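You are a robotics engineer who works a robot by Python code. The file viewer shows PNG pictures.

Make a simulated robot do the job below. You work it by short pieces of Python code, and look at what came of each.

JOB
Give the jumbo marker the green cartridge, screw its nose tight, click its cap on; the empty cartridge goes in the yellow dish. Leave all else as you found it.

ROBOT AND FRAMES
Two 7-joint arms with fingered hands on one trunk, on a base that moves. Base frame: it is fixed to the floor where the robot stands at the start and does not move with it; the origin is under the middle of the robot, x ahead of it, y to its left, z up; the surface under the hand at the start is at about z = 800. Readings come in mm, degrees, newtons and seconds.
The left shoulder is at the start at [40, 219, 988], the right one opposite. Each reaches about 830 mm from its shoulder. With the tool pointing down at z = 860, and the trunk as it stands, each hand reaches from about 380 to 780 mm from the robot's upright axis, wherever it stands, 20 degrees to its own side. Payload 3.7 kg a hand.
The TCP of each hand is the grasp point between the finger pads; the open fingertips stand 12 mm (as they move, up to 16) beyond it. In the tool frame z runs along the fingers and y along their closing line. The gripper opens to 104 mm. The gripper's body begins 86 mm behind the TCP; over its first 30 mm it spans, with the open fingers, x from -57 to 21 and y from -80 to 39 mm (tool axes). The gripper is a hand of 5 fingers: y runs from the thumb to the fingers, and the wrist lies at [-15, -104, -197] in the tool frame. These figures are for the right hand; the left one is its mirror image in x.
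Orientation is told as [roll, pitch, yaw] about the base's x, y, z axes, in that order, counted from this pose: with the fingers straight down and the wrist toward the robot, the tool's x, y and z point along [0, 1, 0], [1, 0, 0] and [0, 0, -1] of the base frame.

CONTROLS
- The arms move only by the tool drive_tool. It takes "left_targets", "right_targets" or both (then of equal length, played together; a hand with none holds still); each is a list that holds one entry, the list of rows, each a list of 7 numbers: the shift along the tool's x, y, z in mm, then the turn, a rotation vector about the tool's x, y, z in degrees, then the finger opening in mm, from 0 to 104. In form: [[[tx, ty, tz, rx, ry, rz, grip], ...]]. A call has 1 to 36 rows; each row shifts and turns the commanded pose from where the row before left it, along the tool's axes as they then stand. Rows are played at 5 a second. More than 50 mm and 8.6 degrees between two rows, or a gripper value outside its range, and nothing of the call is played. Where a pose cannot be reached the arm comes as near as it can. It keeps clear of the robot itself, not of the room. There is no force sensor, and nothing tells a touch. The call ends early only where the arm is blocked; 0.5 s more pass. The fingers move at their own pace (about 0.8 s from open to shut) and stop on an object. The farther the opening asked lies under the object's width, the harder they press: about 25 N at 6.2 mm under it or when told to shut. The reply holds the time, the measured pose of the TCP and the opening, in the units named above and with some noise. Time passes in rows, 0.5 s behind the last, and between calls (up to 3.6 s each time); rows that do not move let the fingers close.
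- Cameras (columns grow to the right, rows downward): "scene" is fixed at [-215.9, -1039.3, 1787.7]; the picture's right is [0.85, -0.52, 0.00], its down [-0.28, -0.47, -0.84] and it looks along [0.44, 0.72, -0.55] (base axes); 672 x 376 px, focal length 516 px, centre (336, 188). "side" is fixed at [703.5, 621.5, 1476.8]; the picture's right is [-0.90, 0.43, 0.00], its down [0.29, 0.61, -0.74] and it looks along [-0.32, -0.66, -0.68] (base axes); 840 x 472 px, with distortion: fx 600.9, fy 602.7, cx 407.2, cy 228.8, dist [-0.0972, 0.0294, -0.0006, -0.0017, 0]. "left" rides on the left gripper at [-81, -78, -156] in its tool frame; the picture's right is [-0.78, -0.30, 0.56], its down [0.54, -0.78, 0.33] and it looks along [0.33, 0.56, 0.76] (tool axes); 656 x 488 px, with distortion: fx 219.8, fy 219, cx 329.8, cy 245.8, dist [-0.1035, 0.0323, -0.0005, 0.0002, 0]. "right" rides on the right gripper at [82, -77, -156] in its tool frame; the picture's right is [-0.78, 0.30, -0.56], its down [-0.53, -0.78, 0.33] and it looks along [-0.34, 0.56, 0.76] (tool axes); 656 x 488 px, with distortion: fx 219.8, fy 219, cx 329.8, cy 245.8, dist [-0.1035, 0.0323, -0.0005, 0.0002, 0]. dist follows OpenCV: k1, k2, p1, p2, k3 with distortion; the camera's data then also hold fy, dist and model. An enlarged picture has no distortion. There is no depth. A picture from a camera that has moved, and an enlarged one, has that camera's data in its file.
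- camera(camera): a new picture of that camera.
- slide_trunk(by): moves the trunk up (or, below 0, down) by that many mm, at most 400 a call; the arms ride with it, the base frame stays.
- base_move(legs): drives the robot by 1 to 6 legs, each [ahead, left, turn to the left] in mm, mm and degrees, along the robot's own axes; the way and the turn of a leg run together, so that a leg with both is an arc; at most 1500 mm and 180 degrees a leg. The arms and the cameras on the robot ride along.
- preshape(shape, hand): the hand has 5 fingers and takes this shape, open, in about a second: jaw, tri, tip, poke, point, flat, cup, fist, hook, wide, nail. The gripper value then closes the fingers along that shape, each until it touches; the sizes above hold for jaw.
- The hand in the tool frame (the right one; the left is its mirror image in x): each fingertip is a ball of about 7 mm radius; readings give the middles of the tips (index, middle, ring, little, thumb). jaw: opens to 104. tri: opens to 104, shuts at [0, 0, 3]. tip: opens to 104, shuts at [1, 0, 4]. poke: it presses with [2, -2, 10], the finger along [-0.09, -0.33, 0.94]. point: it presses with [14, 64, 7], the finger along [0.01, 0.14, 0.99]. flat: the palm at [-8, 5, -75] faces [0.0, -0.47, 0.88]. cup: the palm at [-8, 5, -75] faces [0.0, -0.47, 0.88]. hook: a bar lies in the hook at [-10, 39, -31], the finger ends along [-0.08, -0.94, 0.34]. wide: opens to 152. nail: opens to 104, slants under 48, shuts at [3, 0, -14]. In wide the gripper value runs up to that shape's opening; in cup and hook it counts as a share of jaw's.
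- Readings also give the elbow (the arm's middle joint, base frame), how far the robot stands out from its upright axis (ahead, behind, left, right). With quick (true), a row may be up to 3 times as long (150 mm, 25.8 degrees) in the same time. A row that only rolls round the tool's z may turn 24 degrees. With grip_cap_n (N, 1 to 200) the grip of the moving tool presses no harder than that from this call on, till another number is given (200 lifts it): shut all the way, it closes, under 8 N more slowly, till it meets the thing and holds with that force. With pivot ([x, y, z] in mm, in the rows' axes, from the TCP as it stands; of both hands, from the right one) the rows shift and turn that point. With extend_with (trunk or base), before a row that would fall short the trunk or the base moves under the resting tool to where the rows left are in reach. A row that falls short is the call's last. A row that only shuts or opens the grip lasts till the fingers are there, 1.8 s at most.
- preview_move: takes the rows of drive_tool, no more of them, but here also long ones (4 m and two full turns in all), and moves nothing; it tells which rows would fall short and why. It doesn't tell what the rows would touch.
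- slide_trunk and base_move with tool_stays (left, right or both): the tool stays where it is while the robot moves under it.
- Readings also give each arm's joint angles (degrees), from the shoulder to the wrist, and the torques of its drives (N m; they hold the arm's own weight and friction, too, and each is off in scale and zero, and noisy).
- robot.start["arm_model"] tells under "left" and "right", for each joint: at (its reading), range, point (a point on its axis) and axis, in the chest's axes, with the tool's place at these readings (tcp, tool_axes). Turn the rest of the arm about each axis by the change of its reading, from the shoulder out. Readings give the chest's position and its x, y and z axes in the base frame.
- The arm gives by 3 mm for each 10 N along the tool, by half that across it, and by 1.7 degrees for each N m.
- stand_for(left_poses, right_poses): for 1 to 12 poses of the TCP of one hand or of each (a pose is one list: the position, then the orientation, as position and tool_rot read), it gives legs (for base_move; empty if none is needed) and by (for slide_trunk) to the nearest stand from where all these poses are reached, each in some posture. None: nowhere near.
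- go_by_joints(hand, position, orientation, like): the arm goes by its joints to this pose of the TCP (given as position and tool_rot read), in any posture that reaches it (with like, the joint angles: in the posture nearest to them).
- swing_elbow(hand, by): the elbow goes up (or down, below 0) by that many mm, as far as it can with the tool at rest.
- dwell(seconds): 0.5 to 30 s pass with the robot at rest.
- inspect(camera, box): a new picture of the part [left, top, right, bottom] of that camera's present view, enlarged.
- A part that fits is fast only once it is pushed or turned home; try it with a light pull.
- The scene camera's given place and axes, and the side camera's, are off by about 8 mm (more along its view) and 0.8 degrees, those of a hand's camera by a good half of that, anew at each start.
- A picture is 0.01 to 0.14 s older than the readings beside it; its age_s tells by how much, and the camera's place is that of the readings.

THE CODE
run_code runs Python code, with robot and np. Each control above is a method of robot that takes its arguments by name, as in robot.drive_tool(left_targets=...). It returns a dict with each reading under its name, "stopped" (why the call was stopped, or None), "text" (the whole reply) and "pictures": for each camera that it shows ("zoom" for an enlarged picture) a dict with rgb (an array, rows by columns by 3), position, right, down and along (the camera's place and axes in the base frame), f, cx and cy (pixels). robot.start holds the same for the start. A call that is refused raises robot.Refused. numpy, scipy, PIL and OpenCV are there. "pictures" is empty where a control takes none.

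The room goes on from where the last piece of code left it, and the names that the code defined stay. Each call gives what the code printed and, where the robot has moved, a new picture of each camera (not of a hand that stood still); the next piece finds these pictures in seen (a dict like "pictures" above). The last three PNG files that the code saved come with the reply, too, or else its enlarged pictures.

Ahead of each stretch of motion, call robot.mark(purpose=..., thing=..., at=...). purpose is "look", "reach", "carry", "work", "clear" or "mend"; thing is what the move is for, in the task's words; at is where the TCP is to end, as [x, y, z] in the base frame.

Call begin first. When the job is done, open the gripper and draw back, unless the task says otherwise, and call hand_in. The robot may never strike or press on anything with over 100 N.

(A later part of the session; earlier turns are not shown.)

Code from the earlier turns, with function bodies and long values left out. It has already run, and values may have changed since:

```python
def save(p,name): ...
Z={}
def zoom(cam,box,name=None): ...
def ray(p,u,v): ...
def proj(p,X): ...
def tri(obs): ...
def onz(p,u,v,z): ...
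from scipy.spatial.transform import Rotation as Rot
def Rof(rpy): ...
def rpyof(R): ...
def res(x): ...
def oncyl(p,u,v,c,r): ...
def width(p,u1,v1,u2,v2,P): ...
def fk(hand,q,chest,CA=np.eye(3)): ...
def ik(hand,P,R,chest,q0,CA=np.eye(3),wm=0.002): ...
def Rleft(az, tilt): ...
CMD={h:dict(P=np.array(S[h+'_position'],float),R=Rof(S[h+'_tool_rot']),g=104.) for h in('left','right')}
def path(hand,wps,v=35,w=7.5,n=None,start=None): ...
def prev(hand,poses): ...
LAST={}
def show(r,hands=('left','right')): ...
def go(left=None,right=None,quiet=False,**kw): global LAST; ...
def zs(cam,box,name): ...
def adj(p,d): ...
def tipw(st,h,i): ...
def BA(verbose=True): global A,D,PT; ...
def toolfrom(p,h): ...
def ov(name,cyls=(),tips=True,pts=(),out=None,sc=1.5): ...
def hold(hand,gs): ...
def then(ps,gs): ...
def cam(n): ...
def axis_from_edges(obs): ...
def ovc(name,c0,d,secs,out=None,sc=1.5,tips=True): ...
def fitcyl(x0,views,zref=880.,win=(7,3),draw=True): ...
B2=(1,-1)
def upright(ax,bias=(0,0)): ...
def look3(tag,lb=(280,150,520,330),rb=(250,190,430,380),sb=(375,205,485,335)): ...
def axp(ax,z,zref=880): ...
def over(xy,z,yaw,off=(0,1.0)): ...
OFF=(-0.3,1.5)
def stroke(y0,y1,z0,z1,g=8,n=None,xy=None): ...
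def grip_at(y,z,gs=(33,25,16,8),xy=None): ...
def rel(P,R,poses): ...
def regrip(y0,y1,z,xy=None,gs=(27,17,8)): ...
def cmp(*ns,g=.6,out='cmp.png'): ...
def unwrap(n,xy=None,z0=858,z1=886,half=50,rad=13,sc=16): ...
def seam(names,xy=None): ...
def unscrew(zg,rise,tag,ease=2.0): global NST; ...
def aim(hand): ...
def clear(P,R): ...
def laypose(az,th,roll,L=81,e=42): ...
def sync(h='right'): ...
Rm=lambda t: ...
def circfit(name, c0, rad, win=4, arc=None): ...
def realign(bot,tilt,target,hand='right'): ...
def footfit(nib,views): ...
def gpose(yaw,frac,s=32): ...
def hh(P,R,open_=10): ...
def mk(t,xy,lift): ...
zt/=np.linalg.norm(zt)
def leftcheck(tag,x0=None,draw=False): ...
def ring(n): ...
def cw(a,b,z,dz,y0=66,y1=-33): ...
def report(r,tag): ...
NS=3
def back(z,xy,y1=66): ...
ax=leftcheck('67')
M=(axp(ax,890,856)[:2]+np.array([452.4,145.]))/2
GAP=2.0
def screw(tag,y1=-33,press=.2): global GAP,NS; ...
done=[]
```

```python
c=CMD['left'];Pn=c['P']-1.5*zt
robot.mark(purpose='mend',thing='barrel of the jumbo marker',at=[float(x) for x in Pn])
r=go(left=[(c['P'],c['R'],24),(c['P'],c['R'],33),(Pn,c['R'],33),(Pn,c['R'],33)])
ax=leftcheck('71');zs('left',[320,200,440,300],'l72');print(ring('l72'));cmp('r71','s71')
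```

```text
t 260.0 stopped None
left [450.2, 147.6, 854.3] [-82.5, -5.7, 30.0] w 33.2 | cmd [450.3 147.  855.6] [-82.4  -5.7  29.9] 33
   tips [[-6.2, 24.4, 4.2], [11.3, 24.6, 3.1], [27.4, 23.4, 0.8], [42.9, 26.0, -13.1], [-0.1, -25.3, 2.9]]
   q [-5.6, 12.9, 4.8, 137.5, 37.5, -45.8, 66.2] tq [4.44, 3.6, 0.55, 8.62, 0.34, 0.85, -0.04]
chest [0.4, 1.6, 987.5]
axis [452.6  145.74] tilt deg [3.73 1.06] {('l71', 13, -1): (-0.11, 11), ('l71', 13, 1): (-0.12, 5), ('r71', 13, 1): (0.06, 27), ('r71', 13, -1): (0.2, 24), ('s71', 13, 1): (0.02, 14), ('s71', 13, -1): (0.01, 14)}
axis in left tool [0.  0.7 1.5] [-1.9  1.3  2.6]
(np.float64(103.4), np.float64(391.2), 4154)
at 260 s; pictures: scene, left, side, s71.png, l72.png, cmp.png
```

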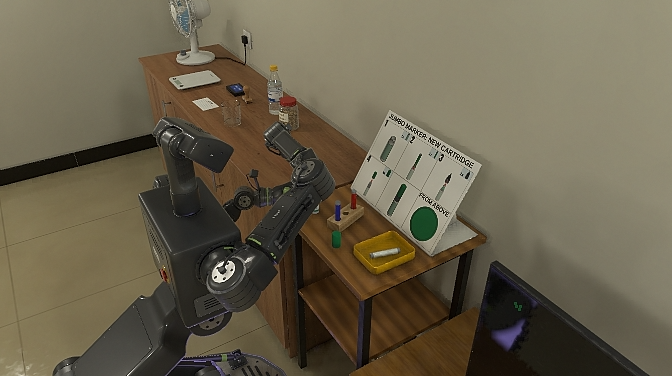

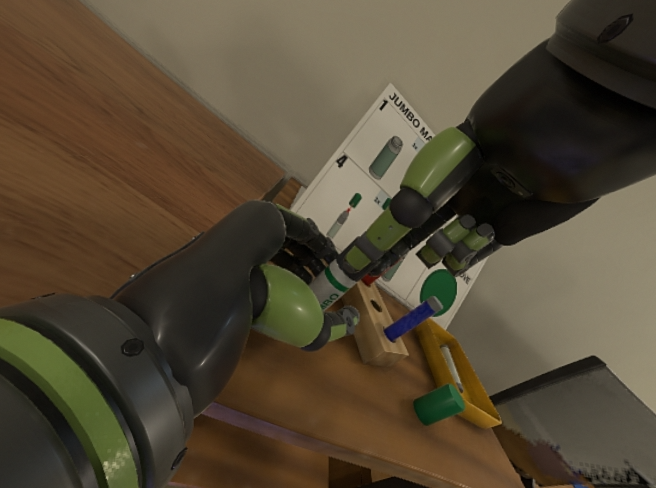

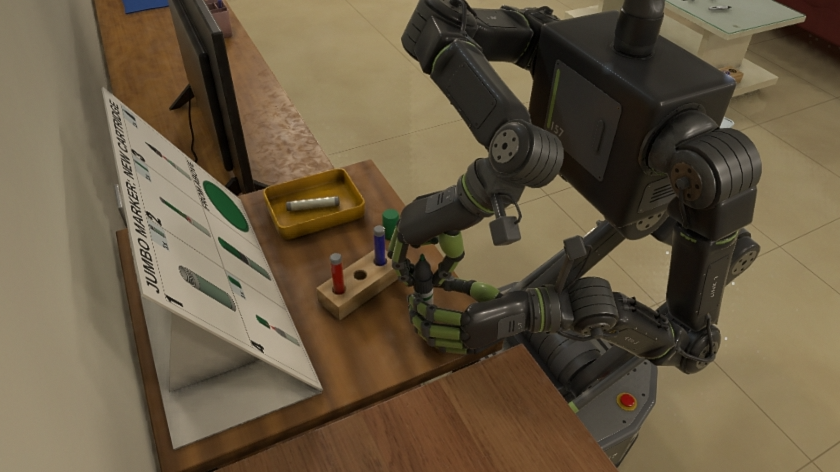

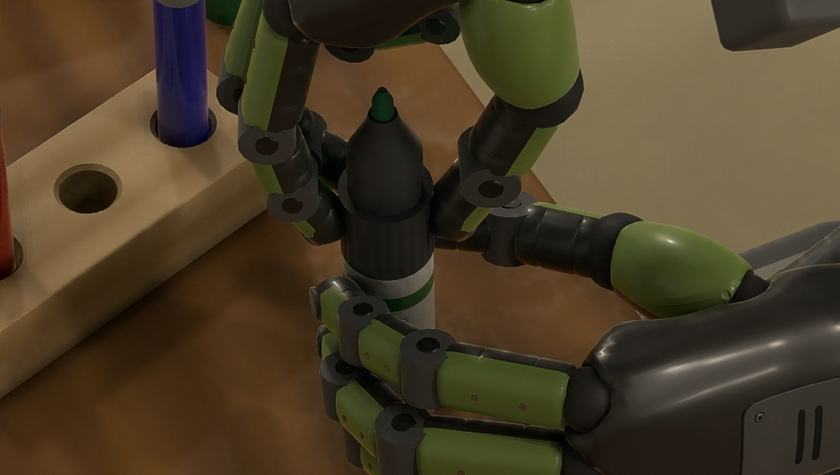

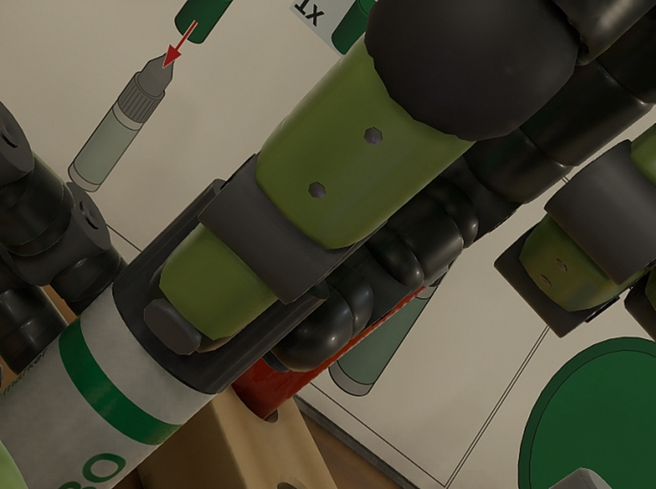

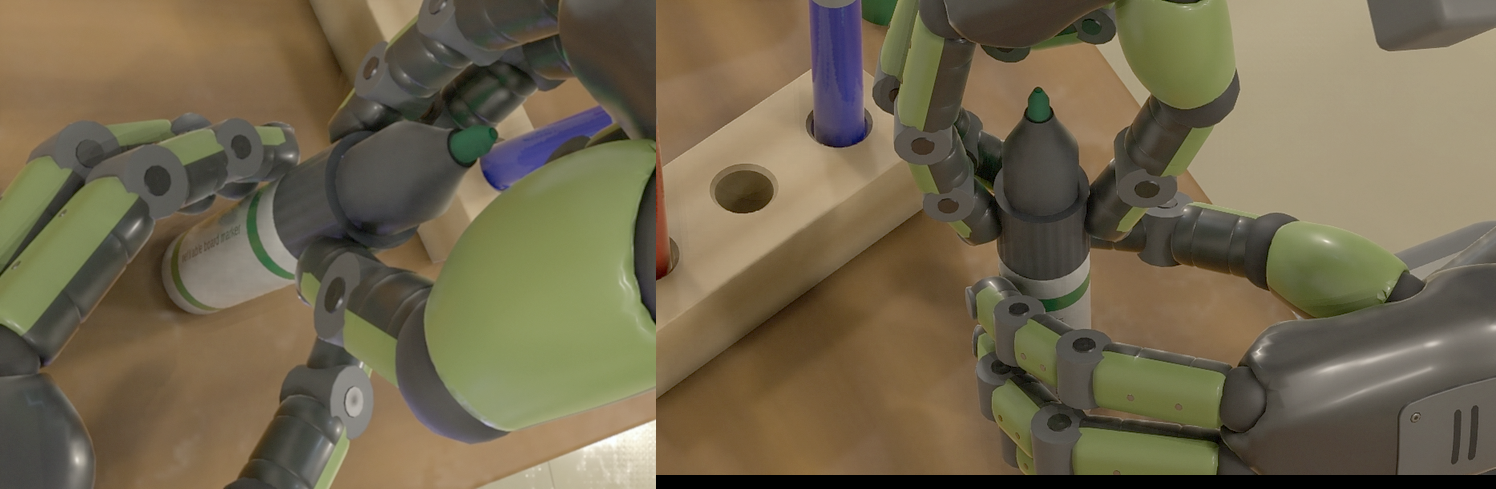

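```python
zs('scene',[290,160,345,220],'c23')
print('nib s+r',tri([(cam('s71'),381,89),(cam('r71'),493,133)]),'nib on z',onz(cam('s71'),381,89,937),onz(cam('r71'),493,133,937))
def footxy(n,u0=280,u1=365):
    a=Z[n]['rgb'].astype(float);m=(a[...,2]>0.8*a[...,0])&(a.min(2)>70);m[:318]=0;m[345:]=0;m[:,:u0]=0;m[:,u1:]=0
    yy,xx=np.nonzero(m);row=m[322];return (np.nonzero(m[324])[0][[0,-1]].mean(),yy.max())
for n in('c4','c11','c13','c16','c21','c22','c23'): print(n,footxy(n))
for k in('l71','r71','s71'): ovc(k,axp(ax,800.5,856),[ax[2],ax[3],1],[(0,13),(72,13),(96,13),(136.3,1)],tips=False)
```

```text
nib s+r (array([460.1, 151.7, 939.5]), [0.2, 0.2]) nib on z [458.8 149.3 937. ] [460.7 149.4 937. ]
c4 (np.float64(327.0), np.int64(335))
c11 (np.float64(325.5), np.int64(334))
c13 (np.float64(336.5), np.int64(332))
c16 (np.float64(332.5), np.int64(336))
c21 (np.float64(346.5), np.int64(339))
c22 (np.float64(341.5), np.int64(339))
c23 (np.float64(326.0), np.int64(335))
at 260 s; pictures: l71_ov.png, r71_ov.png, s71_ov.png
```

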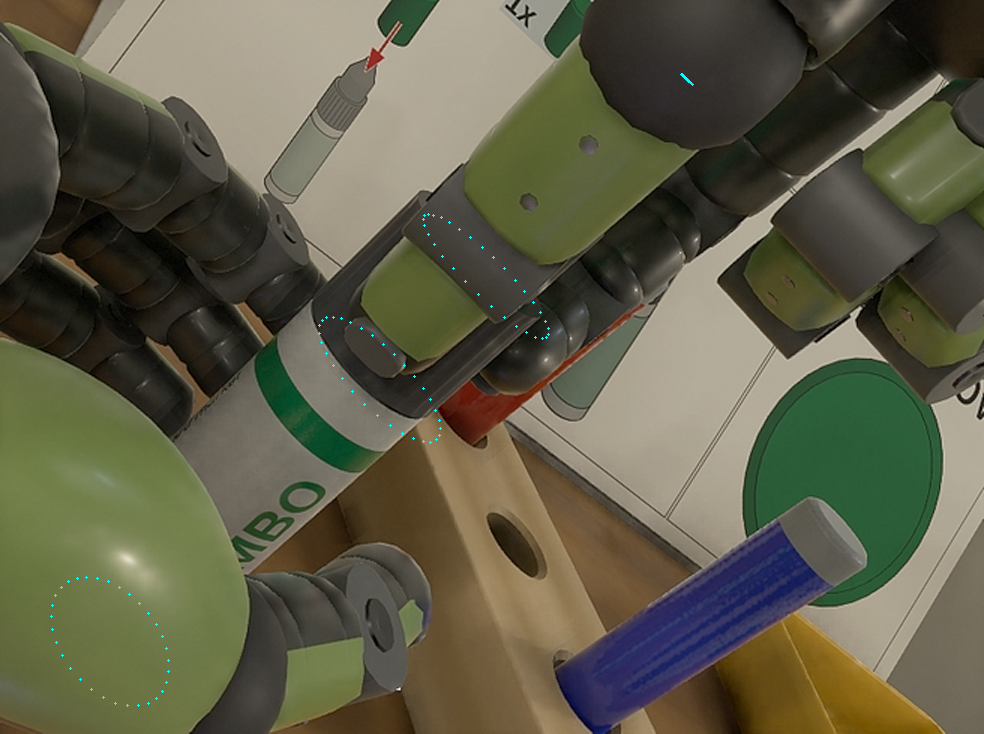

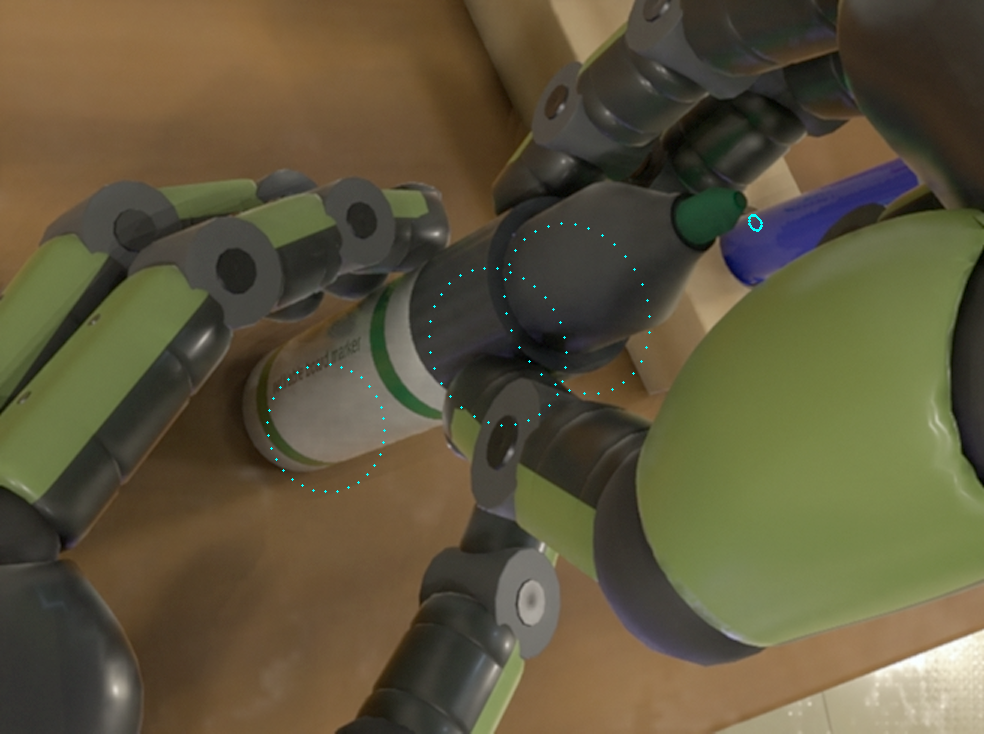

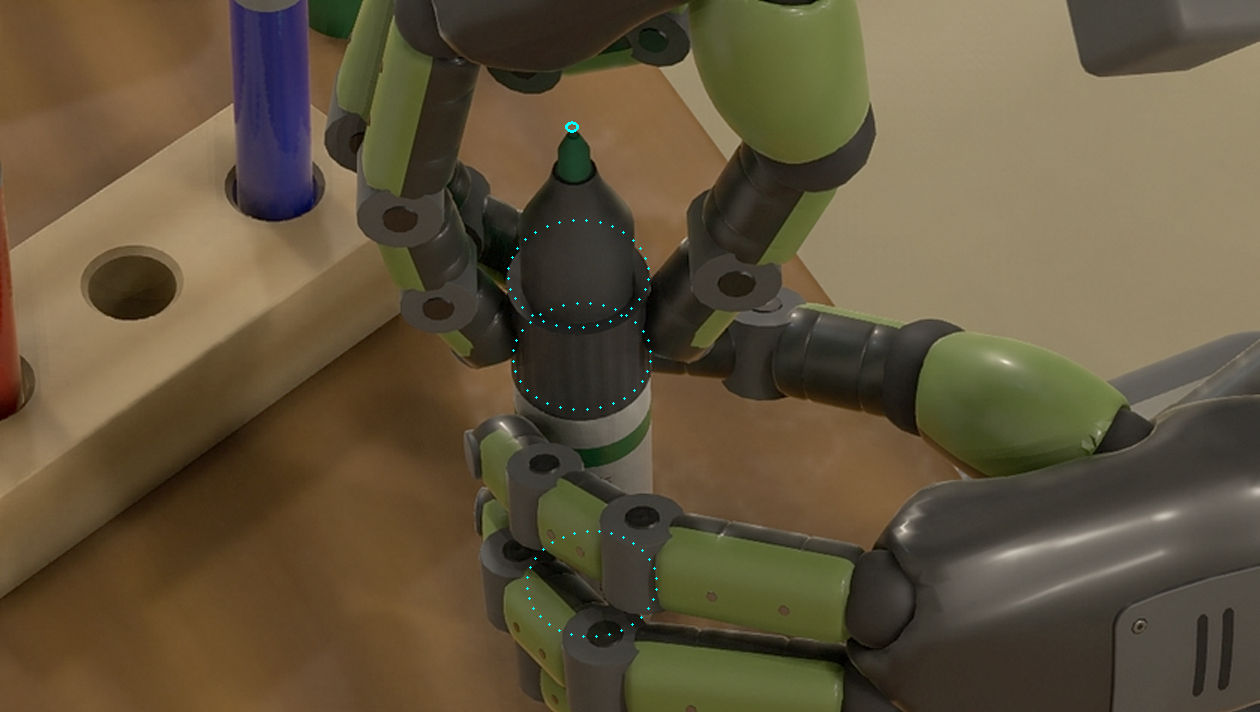

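```python
ax=fitcyl([454.,149.5,.06,0.0],{'l71':[(845,871,13,B2),(876,884,13,(1,))],'r71':[(804,870,13,B2),(899,908,10.5,B2)],'s71':[(858,872,13,B2),(899,908,10.5,B2)],'c23':[(804,824,13,B2)]},zref=856,win=(10,5,3),draw=False)
Pl_,Rl_=toolfrom(Z['l71'],'left');print(Pl_,'axis in left tool',(Rl_.T@(axp(ax,856,856)-Pl_)).round(1),'foot',axp(ax,800.5,856),'nose',axp(ax,887,856))
for k in('l71','r71','c23'): ovc(k,axp(ax,800.5,856),[ax[2],ax[3],1],[(0,13),(72,13),(96,13),(136.3,1)],tips=k!='c23')
```

```text
axis [455.06 149.49] tilt deg [ 1.55 -2.04] {('l71', 13, -1): (-0.31, 13), ('l71', 13, 1): (-0.03, 17), ('r71', 13, 1): (-0.35, 20), ('r71', 13, -1): (-0.0, 23), ('r71', 10.5, 1): (0.07, 3), ('s71', 13, 1): (-0.0, 8), ('s71', 13, -1): (-0.28, 4), ('s71', 10.5, 1): (0.07, 3), ('s71', 10.5, -1): (0.07, 5), ('c23', 13, 1): (-0.31, 9), ('c23', 13, -1): (0.3, 3)}
[451.20263511 146.64924768 856.15510753] axis in left tool [ 0.7  4.7 -0.4] foot [453.5614521  151.47127875 800.5       ] nose [455.89482764 148.39108661 887.        ]
at 260 s; pictures: l71_ov.png, r71_ov.png, c23_ov.png
```

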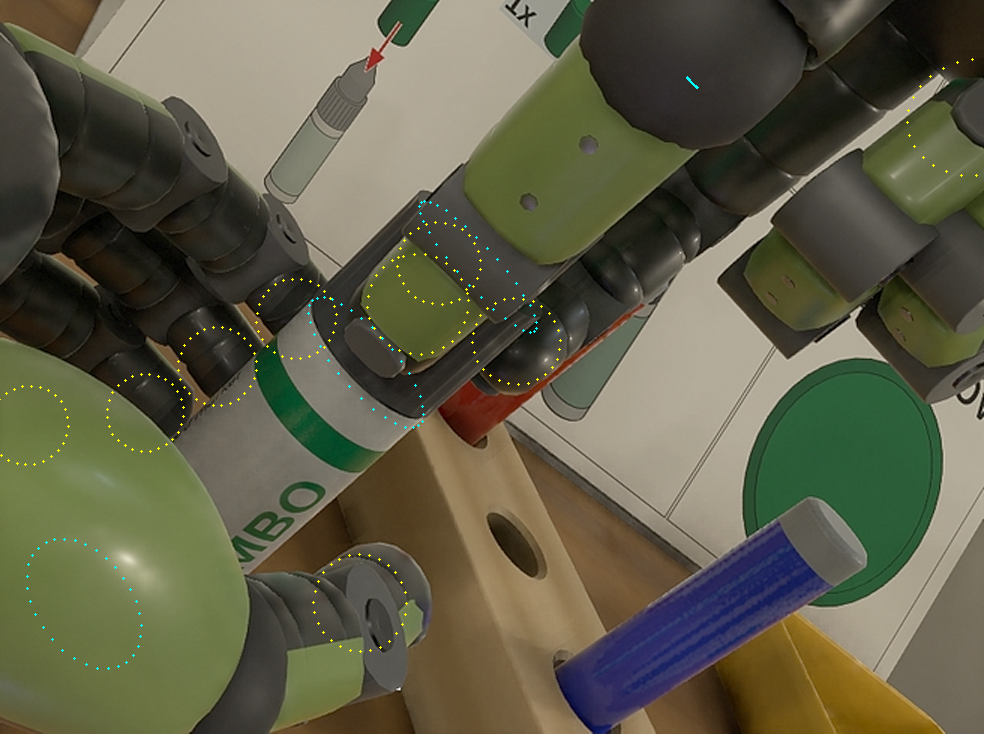

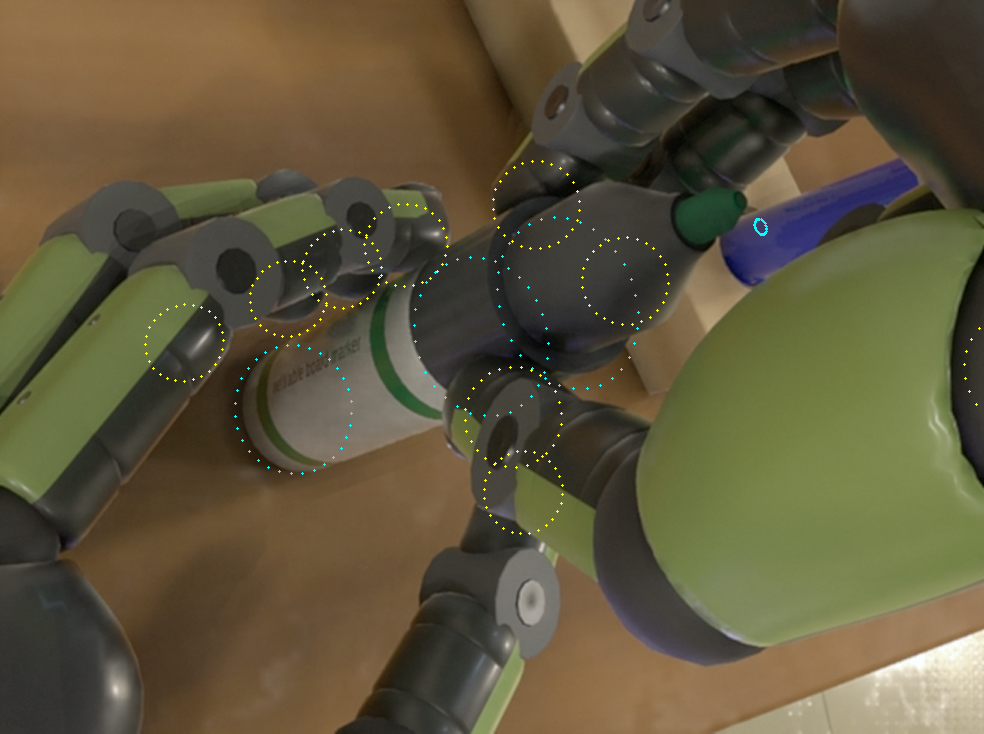

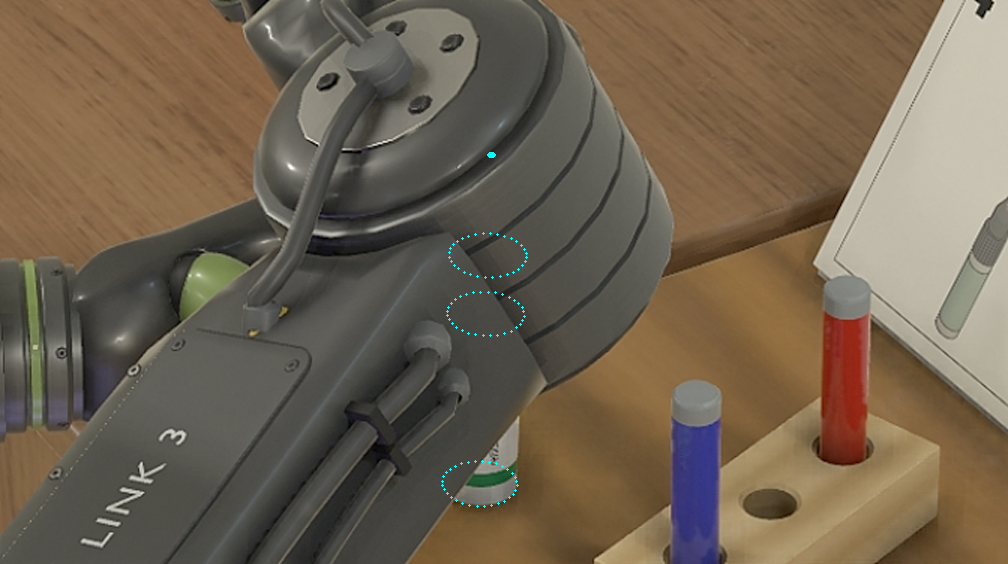

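```python
print(LAST['right_position'],LAST['right_fingertips'])
c=CMD['left'];yt=np.array([.866,.5,0]);Pn=c['P']+1.8*yt-1.8*zt;cr=CMD['right'];Pr=cr['P']+[-2.5,.3,0]
robot.mark(purpose='mend',thing='barrel of the jumbo marker',at=[float(x) for x in Pn])
r=go(left=[(Pn,c['R'],g) for g in(33,33,28,24,17,10)],right=[(Pr,cr['R'],8)])
zs('left',[320,200,440,300],'l73');print(ring('l73'));zs('side',[385,235,475,335],'s73');zs('scene',[290,160,345,220],'c24')
print('nib',onz(cam('s73'),381,89,937));cmp('s59','s73')
```

```text
[451.6, 147.7, 891.1] [[9.1, 20.1, 4.3], [-9.3, 15.7, 1.7], [-24.3, -4.7, -65.9], [-37.2, -6.3, -69.5], [2.7, -14.3, 0.1]]
t 262.1 stopped None
left [450.9, 149.0, 855.1] [-82.5, -5.7, 30.0] w 24.4 | cmd [450.9 149.4 855.6] [-82.4  -5.7  29.9] 10
   tips [[-5.6, 20.4, 3.6], [11.4, 19.3, 2.5], [26.8, 17.4, 0.4], [42.6, 16.9, -13.0], [-1.0, -14.6, 2.3]]
   q [-5.7, 13.3, 5.1, 137.4, 38.0, -45.7, 66.2] tq [4.81, 3.36, 1.09, 8.82, 0.31, 1.05, -0.02]
right [447.3, 148.1, 889.7] [-0.1, -0.2, -33.1] w 21.7 | cmd [449.1 147.9 890.4] [  0.   0. -33.] 8
   tips [[7.3, 20.8, 3.2], [-9.0, 14.6, 3.0], [-24.3, -4.7, -65.9], [-37.2, -6.3, -69.5], [0.7, -14.0, 0.7]]
   q [113.4, -18.5, -96.3, 69.3, -97.2, 103.0, -63.9] tq [10.41, 5.85, 4.86, -1.31, -0.2, 0.13, 0.09]
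chest [0.5, 1.6, 987.5]
(np.float64(112.5), np.float64(406.1), 4009)
nib [458.8 149.3 937. ]
at 262 s; pictures: scene, left, side, s73.png, c24.png, cmp.png
```

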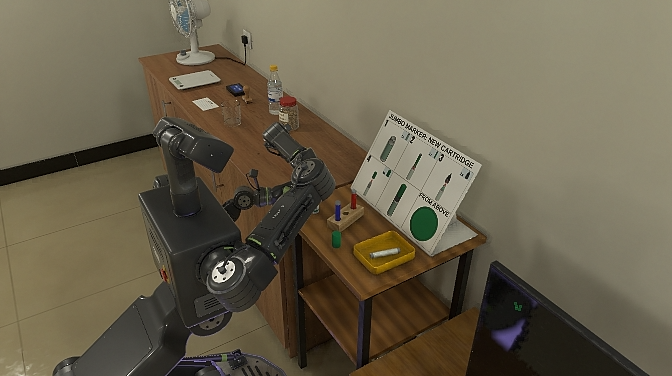

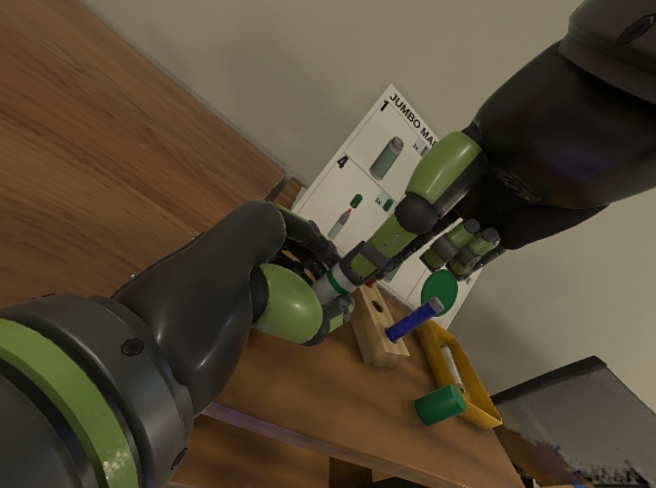

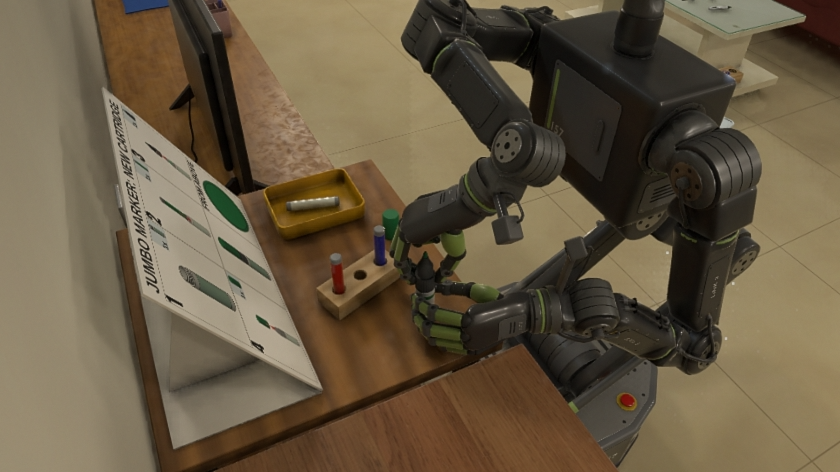

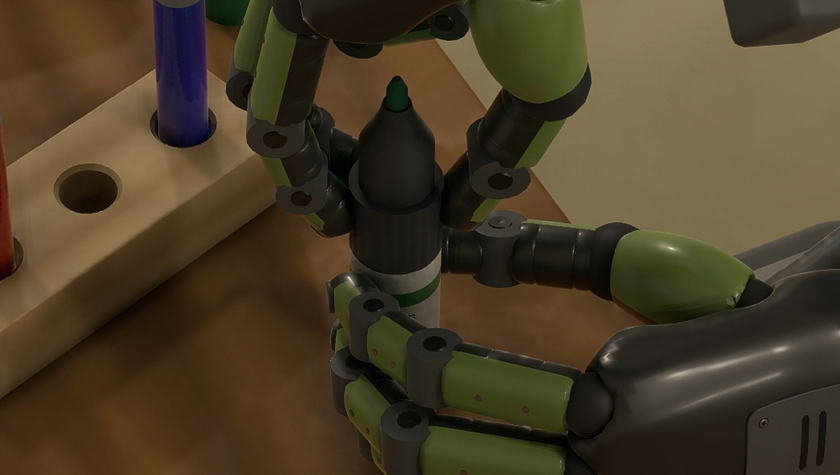

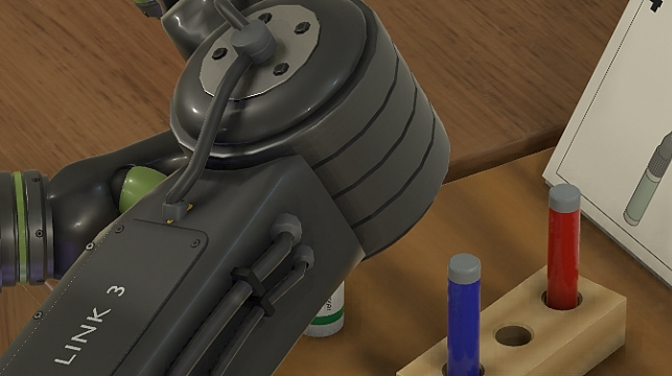

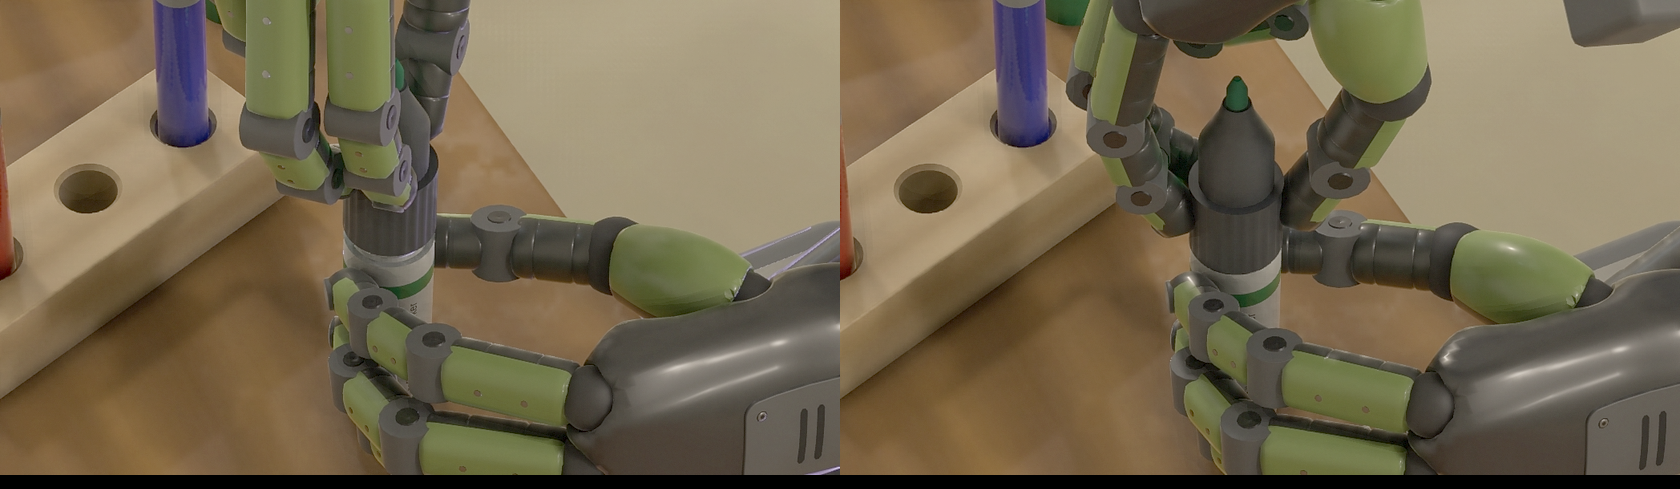

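```python
nb=onz(cam('s73'),397,77,937);print(nb)
ax=leftcheck('74',x0=[453,148])
M=(axp(ax,888,856)[:2]+nb[:2])/2;print(M)
a=M+[-.3,-.5]
robot.mark(purpose='work',thing='nose of the jumbo marker',at=[float(M[0]),float(M[1]),890])
r=go(right=back(890.5,a));zs('left',[320,200,440,300],'l75');zs('right',[260,230,400,345],'r75');zs('scene',[290,160,345,220],'c25');print(ring('l75'));seam(['l13','l16','l75'])
```

```text
[452.9 147.1 937. ]
axis [453.19 148.72] tilt deg [-0.59 -1.22] {('l74', 13, -1): (0.05, 16), ('l74', 13, 1): (0.1, 14), ('r74', 13, 1): (-0.11, 32), ('r74', 13, -1): (-0.07, 22), ('s74', 13, -1): (-0.22, 13), ('s74', 13, 1): (0.01, 15)}
axis in left tool [0.3 1.7 0.9] [-0.9  1.9  1.3]
[452.88249462 147.56821105]
t 266.4 stopped None
right [451.1, 145.5, 890.0] [-0.1, 0.0, 66.1] w 21.8 | cmd [451.7 145.8 890.5] [ 0.  0. 66.] 8
   tips [[9.5, 19.0, 3.5], [-8.5, 18.9, 3.4], [-25.2, -5.7, -62.4], [-35.9, -6.8, -67.9], [1.0, -12.4, 0.6]]
   q [100.8, 7.3, -85.1, 86.0, -89.3, 61.0, -164.2] tq [11.8, 2.66, 7.02, -0.58, 0.02, -0.61, 0.09]
chest [0.9, 1.0, 987.5]
(np.float64(111.9), np.float64(408.4), 3770)
l13 ring top 865.81 white top above ring 7.81
l16 ring top 866.12 white top above ring 8.0
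l75 ring top 865.25 white top above ring 8.0
at 266 s; pictures: scene, right, side, r75.png, c25.png, seam.png
```

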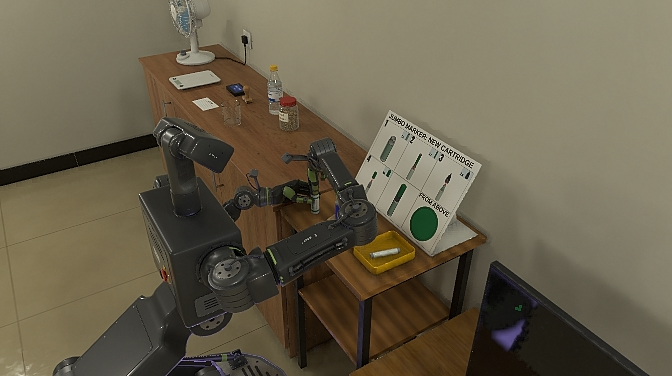

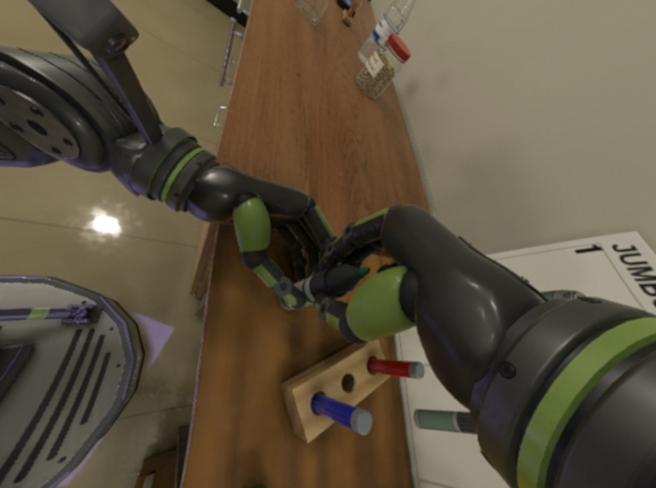

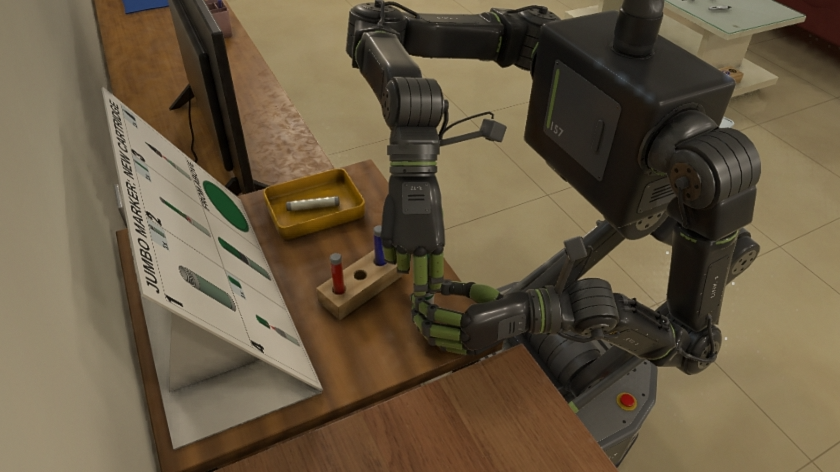

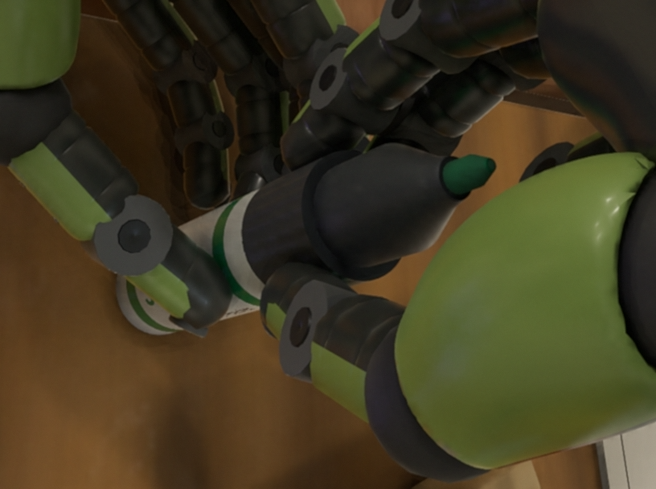

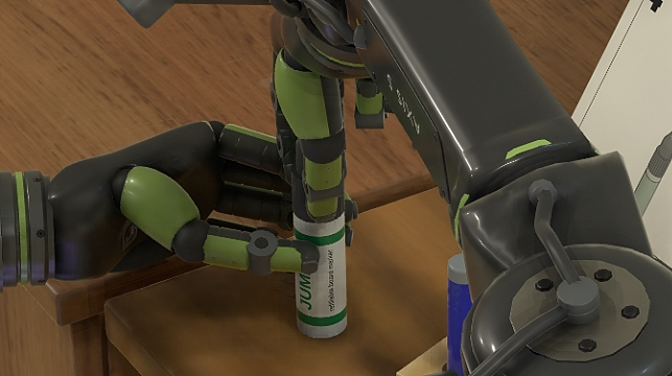

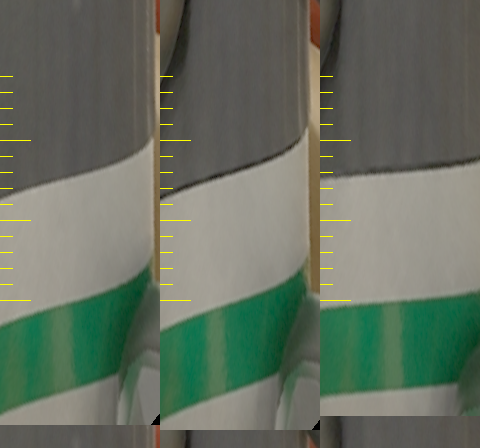

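```python
c=CMD['right'];PIV=c['P']+c['R']@np.array([.3,2.8,0]);PIV[2]=0;print(PIV)
def turn(deg,dz=0,n=None):
    c=CMD['right'];n=n or int(np.ceil(deg/7))+1;sp=np.ones(n);sp[0]=sp[-1]=.5;u=np.cumsum(sp)/sp.sum();ps=[]
    for t in u:
        Q=Rot.from_euler('z',-deg*t,degrees=True).as_matrix();ps.append((PIV+Q@(c['P']-PIV)-[0,0,dz*t],Q@c['R'],8))
    return ps
def tcheck(tag):
    r=LAST;zs('left',[320,200,440,300],'l'+tag);zs('right',[260,230,400,345],'r'+tag);zs('left',[315,255,385,325],'lb'+tag);zs('scene',[290,160,345,220],'cc'+tag)
    print('yaw',r['right_tool_rot'],r['right_position'],r['right_width'],r['right_joint torques'],[r['right_fingertips'][i] for i in(0,1,4)]);print('L',r['left_position'],r['left_width'],r['left_joint torques'],[r['left_fingertips'][i] for i in(0,1,2,4)],[float(x) for x in ring('l'+tag)])
zs('left',[315,255,385,325],'lb75')
r=go(right=turn(55,.4),quiet=True);tcheck('76');cmp('lb75','lb76');seam(['l75','l76'])
```

```text
[452.56312498 148.49986213   0.        ]
yaw [0.0, -0.1, 11.1] [449.5, 148.9, 888.1] 21.0 [11.86, 4.49, 6.16, -2.56, -0.45, 0.03, -0.03] [[9.5, 18.2, 3.7], [-8.1, 17.8, 2.4], [1.0, -13.8, 0.8]]
L [451.3, 148.6, 855.3] 22.7 [4.49, 2.78, 1.16, 7.75, 0.02, 0.85, -0.03] [[-5.7, 18.8, 3.3], [12.7, 18.7, 1.8], [27.4, 17.3, 0.1], [-1.0, -14.6, 2.3]] [111.0, 410.2, 3832.0]
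l75 ring top 865.25 white top above ring 8.0
l76 ring top 865.25 white top above ring 8.0
at 269 s; pictures: scene, right, side, cc76.png, cmp.png, seam.png
```

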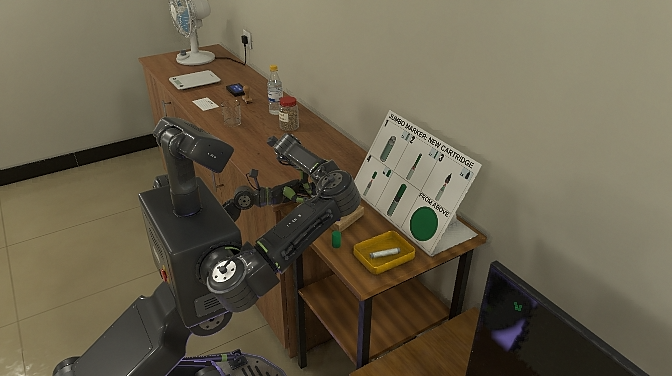

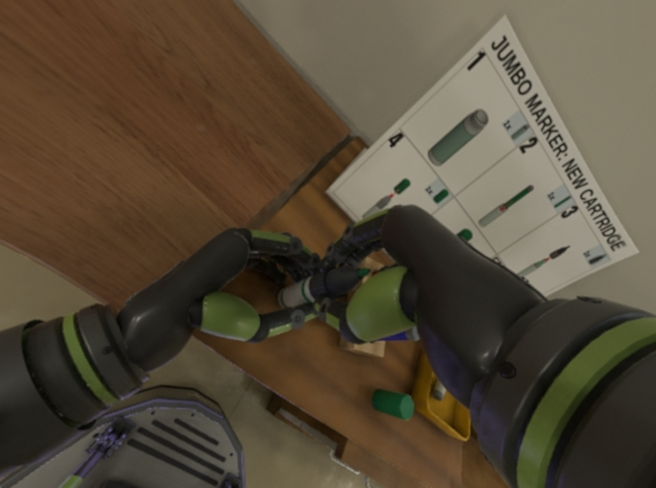

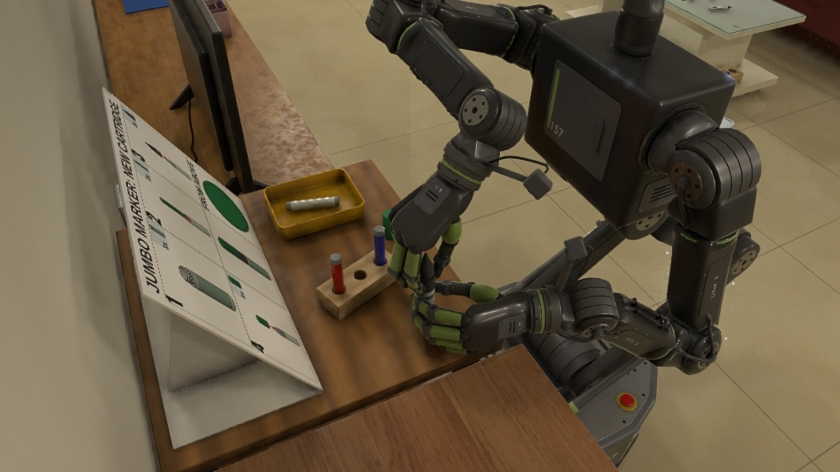

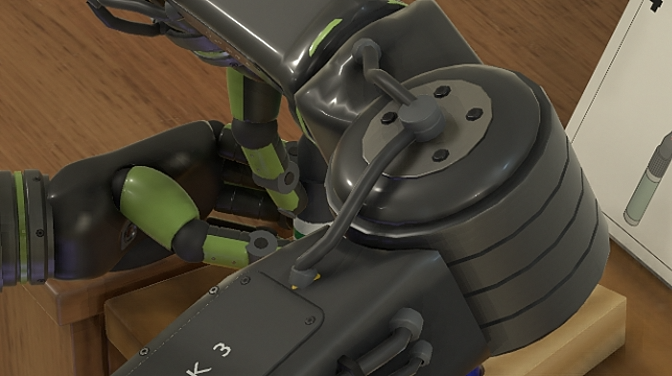

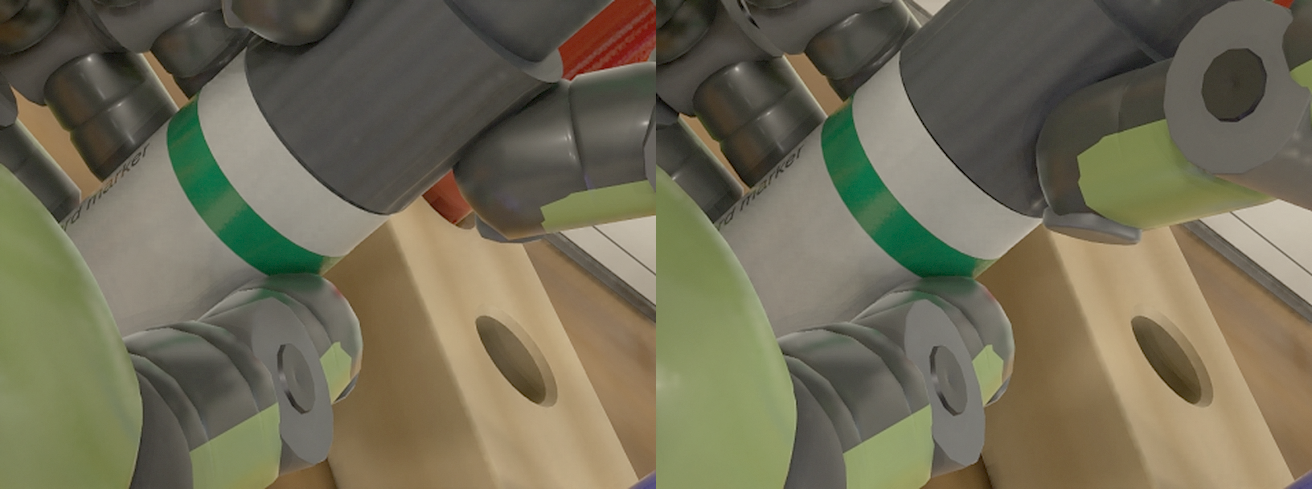

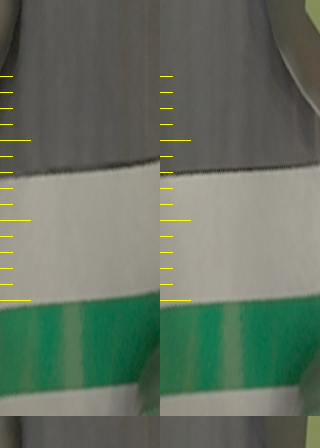

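```python
r=go(right=turn(24,.15),quiet=True);tcheck('77');cmp('lb76','lb77');seam(['l75','l76','l77'])
```

```text
yaw [-0.2, -0.1, -12.9] [449.4, 149.6, 888.1] 20.9 [11.45, 3.74, 5.29, -2.21, -0.25, 0.21, 0.14] [[9.5, 18.2, 3.7], [-8.1, 17.8, 2.4], [1.4, -14.3, 2.1]]
L [451.1, 148.9, 855.2] 22.7 [4.48, 2.59, 0.81, 7.63, -0.02, 0.85, -0.02] [[-5.7, 18.8, 3.3], [12.7, 18.7, 1.8], [27.4, 17.3, 0.1], [-1.0, -14.6, 2.3]] [109.7, 410.2, 3747.0]
l75 ring top 865.25 white top above ring 8.0
l76 ring top 865.25 white top above ring 8.0
l77 ring top 864.69 white top above ring 8.0
at 270 s; pictures: scene, right, side, cc77.png, cmp.png, seam.png
```

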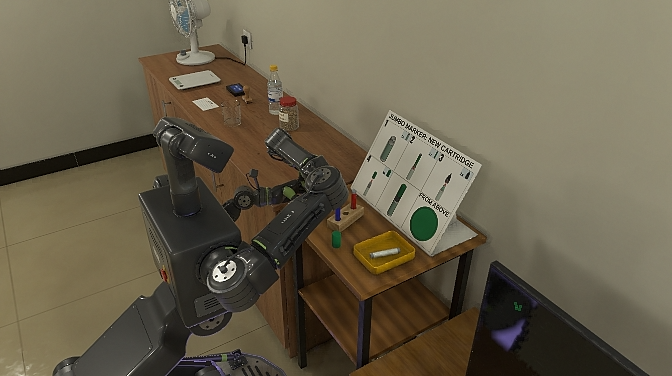

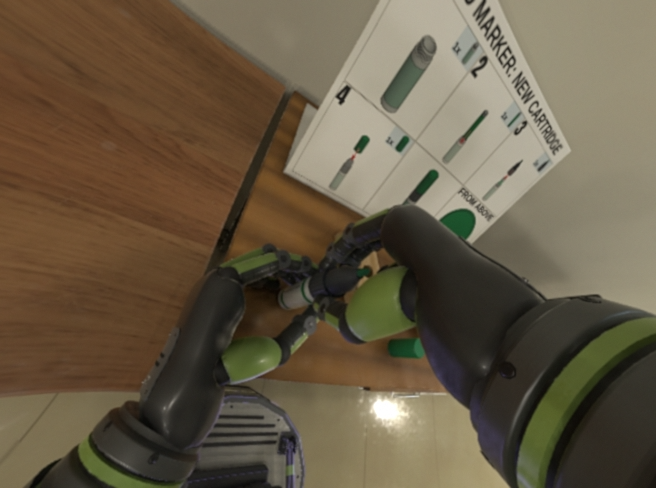

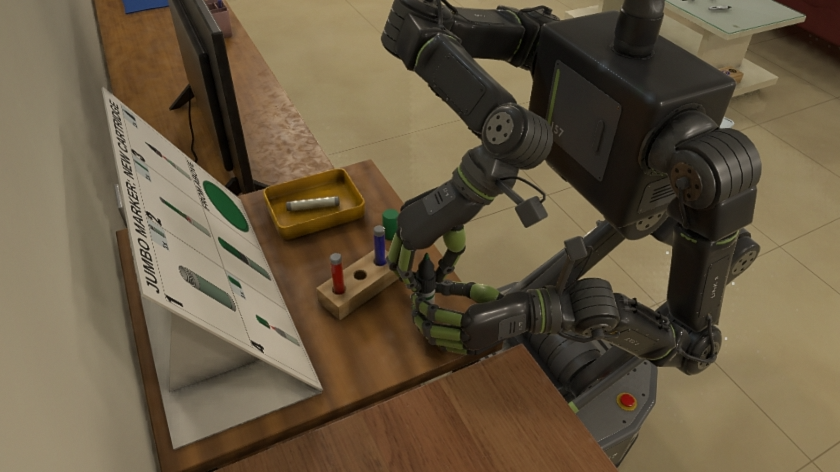

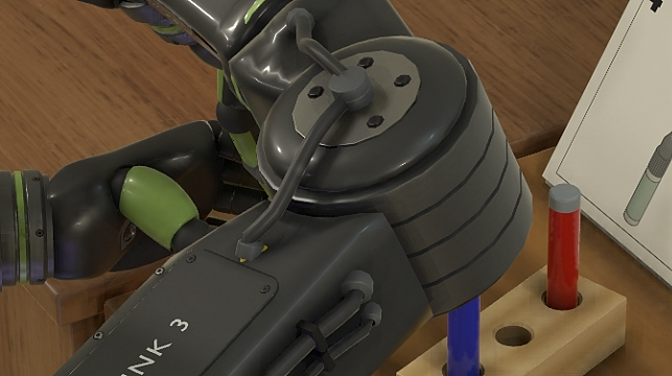

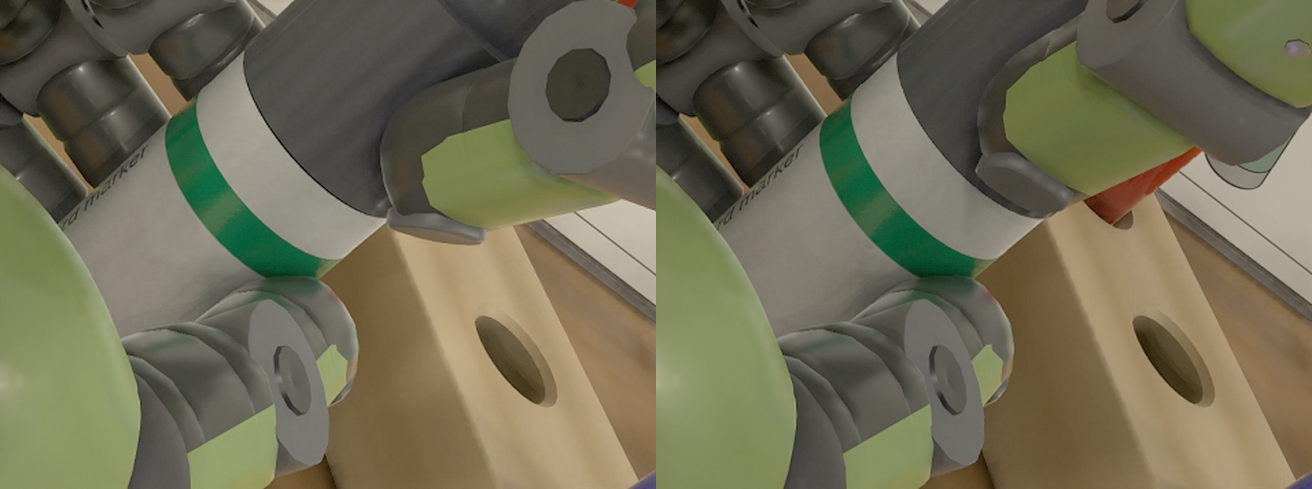

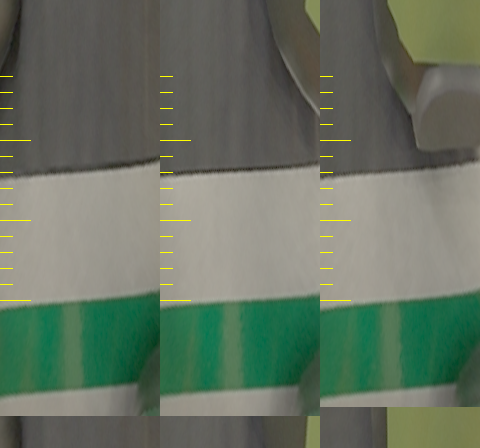

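```python
zs('right',[295,255,375,315],'rb77')
r=go(right=turn(20,.1),quiet=True);tcheck('78');zs('right',[295,255,375,315],'rb78');cmp('lb77','lb78');cmp('rb77','rb78',g=.45,out='cmp2.png')
```

```text
yaw [-0.3, -0.3, -32.7] [449.6, 150.9, 887.3] 20.8 [10.56, 5.8, 4.88, -2.54, -0.43, 0.51, 0.12] [[9.5, 18.2, 3.7], [-8.1, 17.8, 2.4], [1.4, -14.3, 2.1]]
L [451.4, 148.7, 855.3] 22.7 [4.31, 2.83, 1.34, 7.72, -0.02, 0.78, -0.01] [[-5.7, 18.8, 3.3], [12.7, 18.7, 1.8], [27.4, 17.3, 0.1], [-1.0, -14.6, 2.3]] [110.6, 409.8, 3849.0]
at 271 s; pictures: scene, right, side, rb78.png, cmp.png, cmp2.png
```

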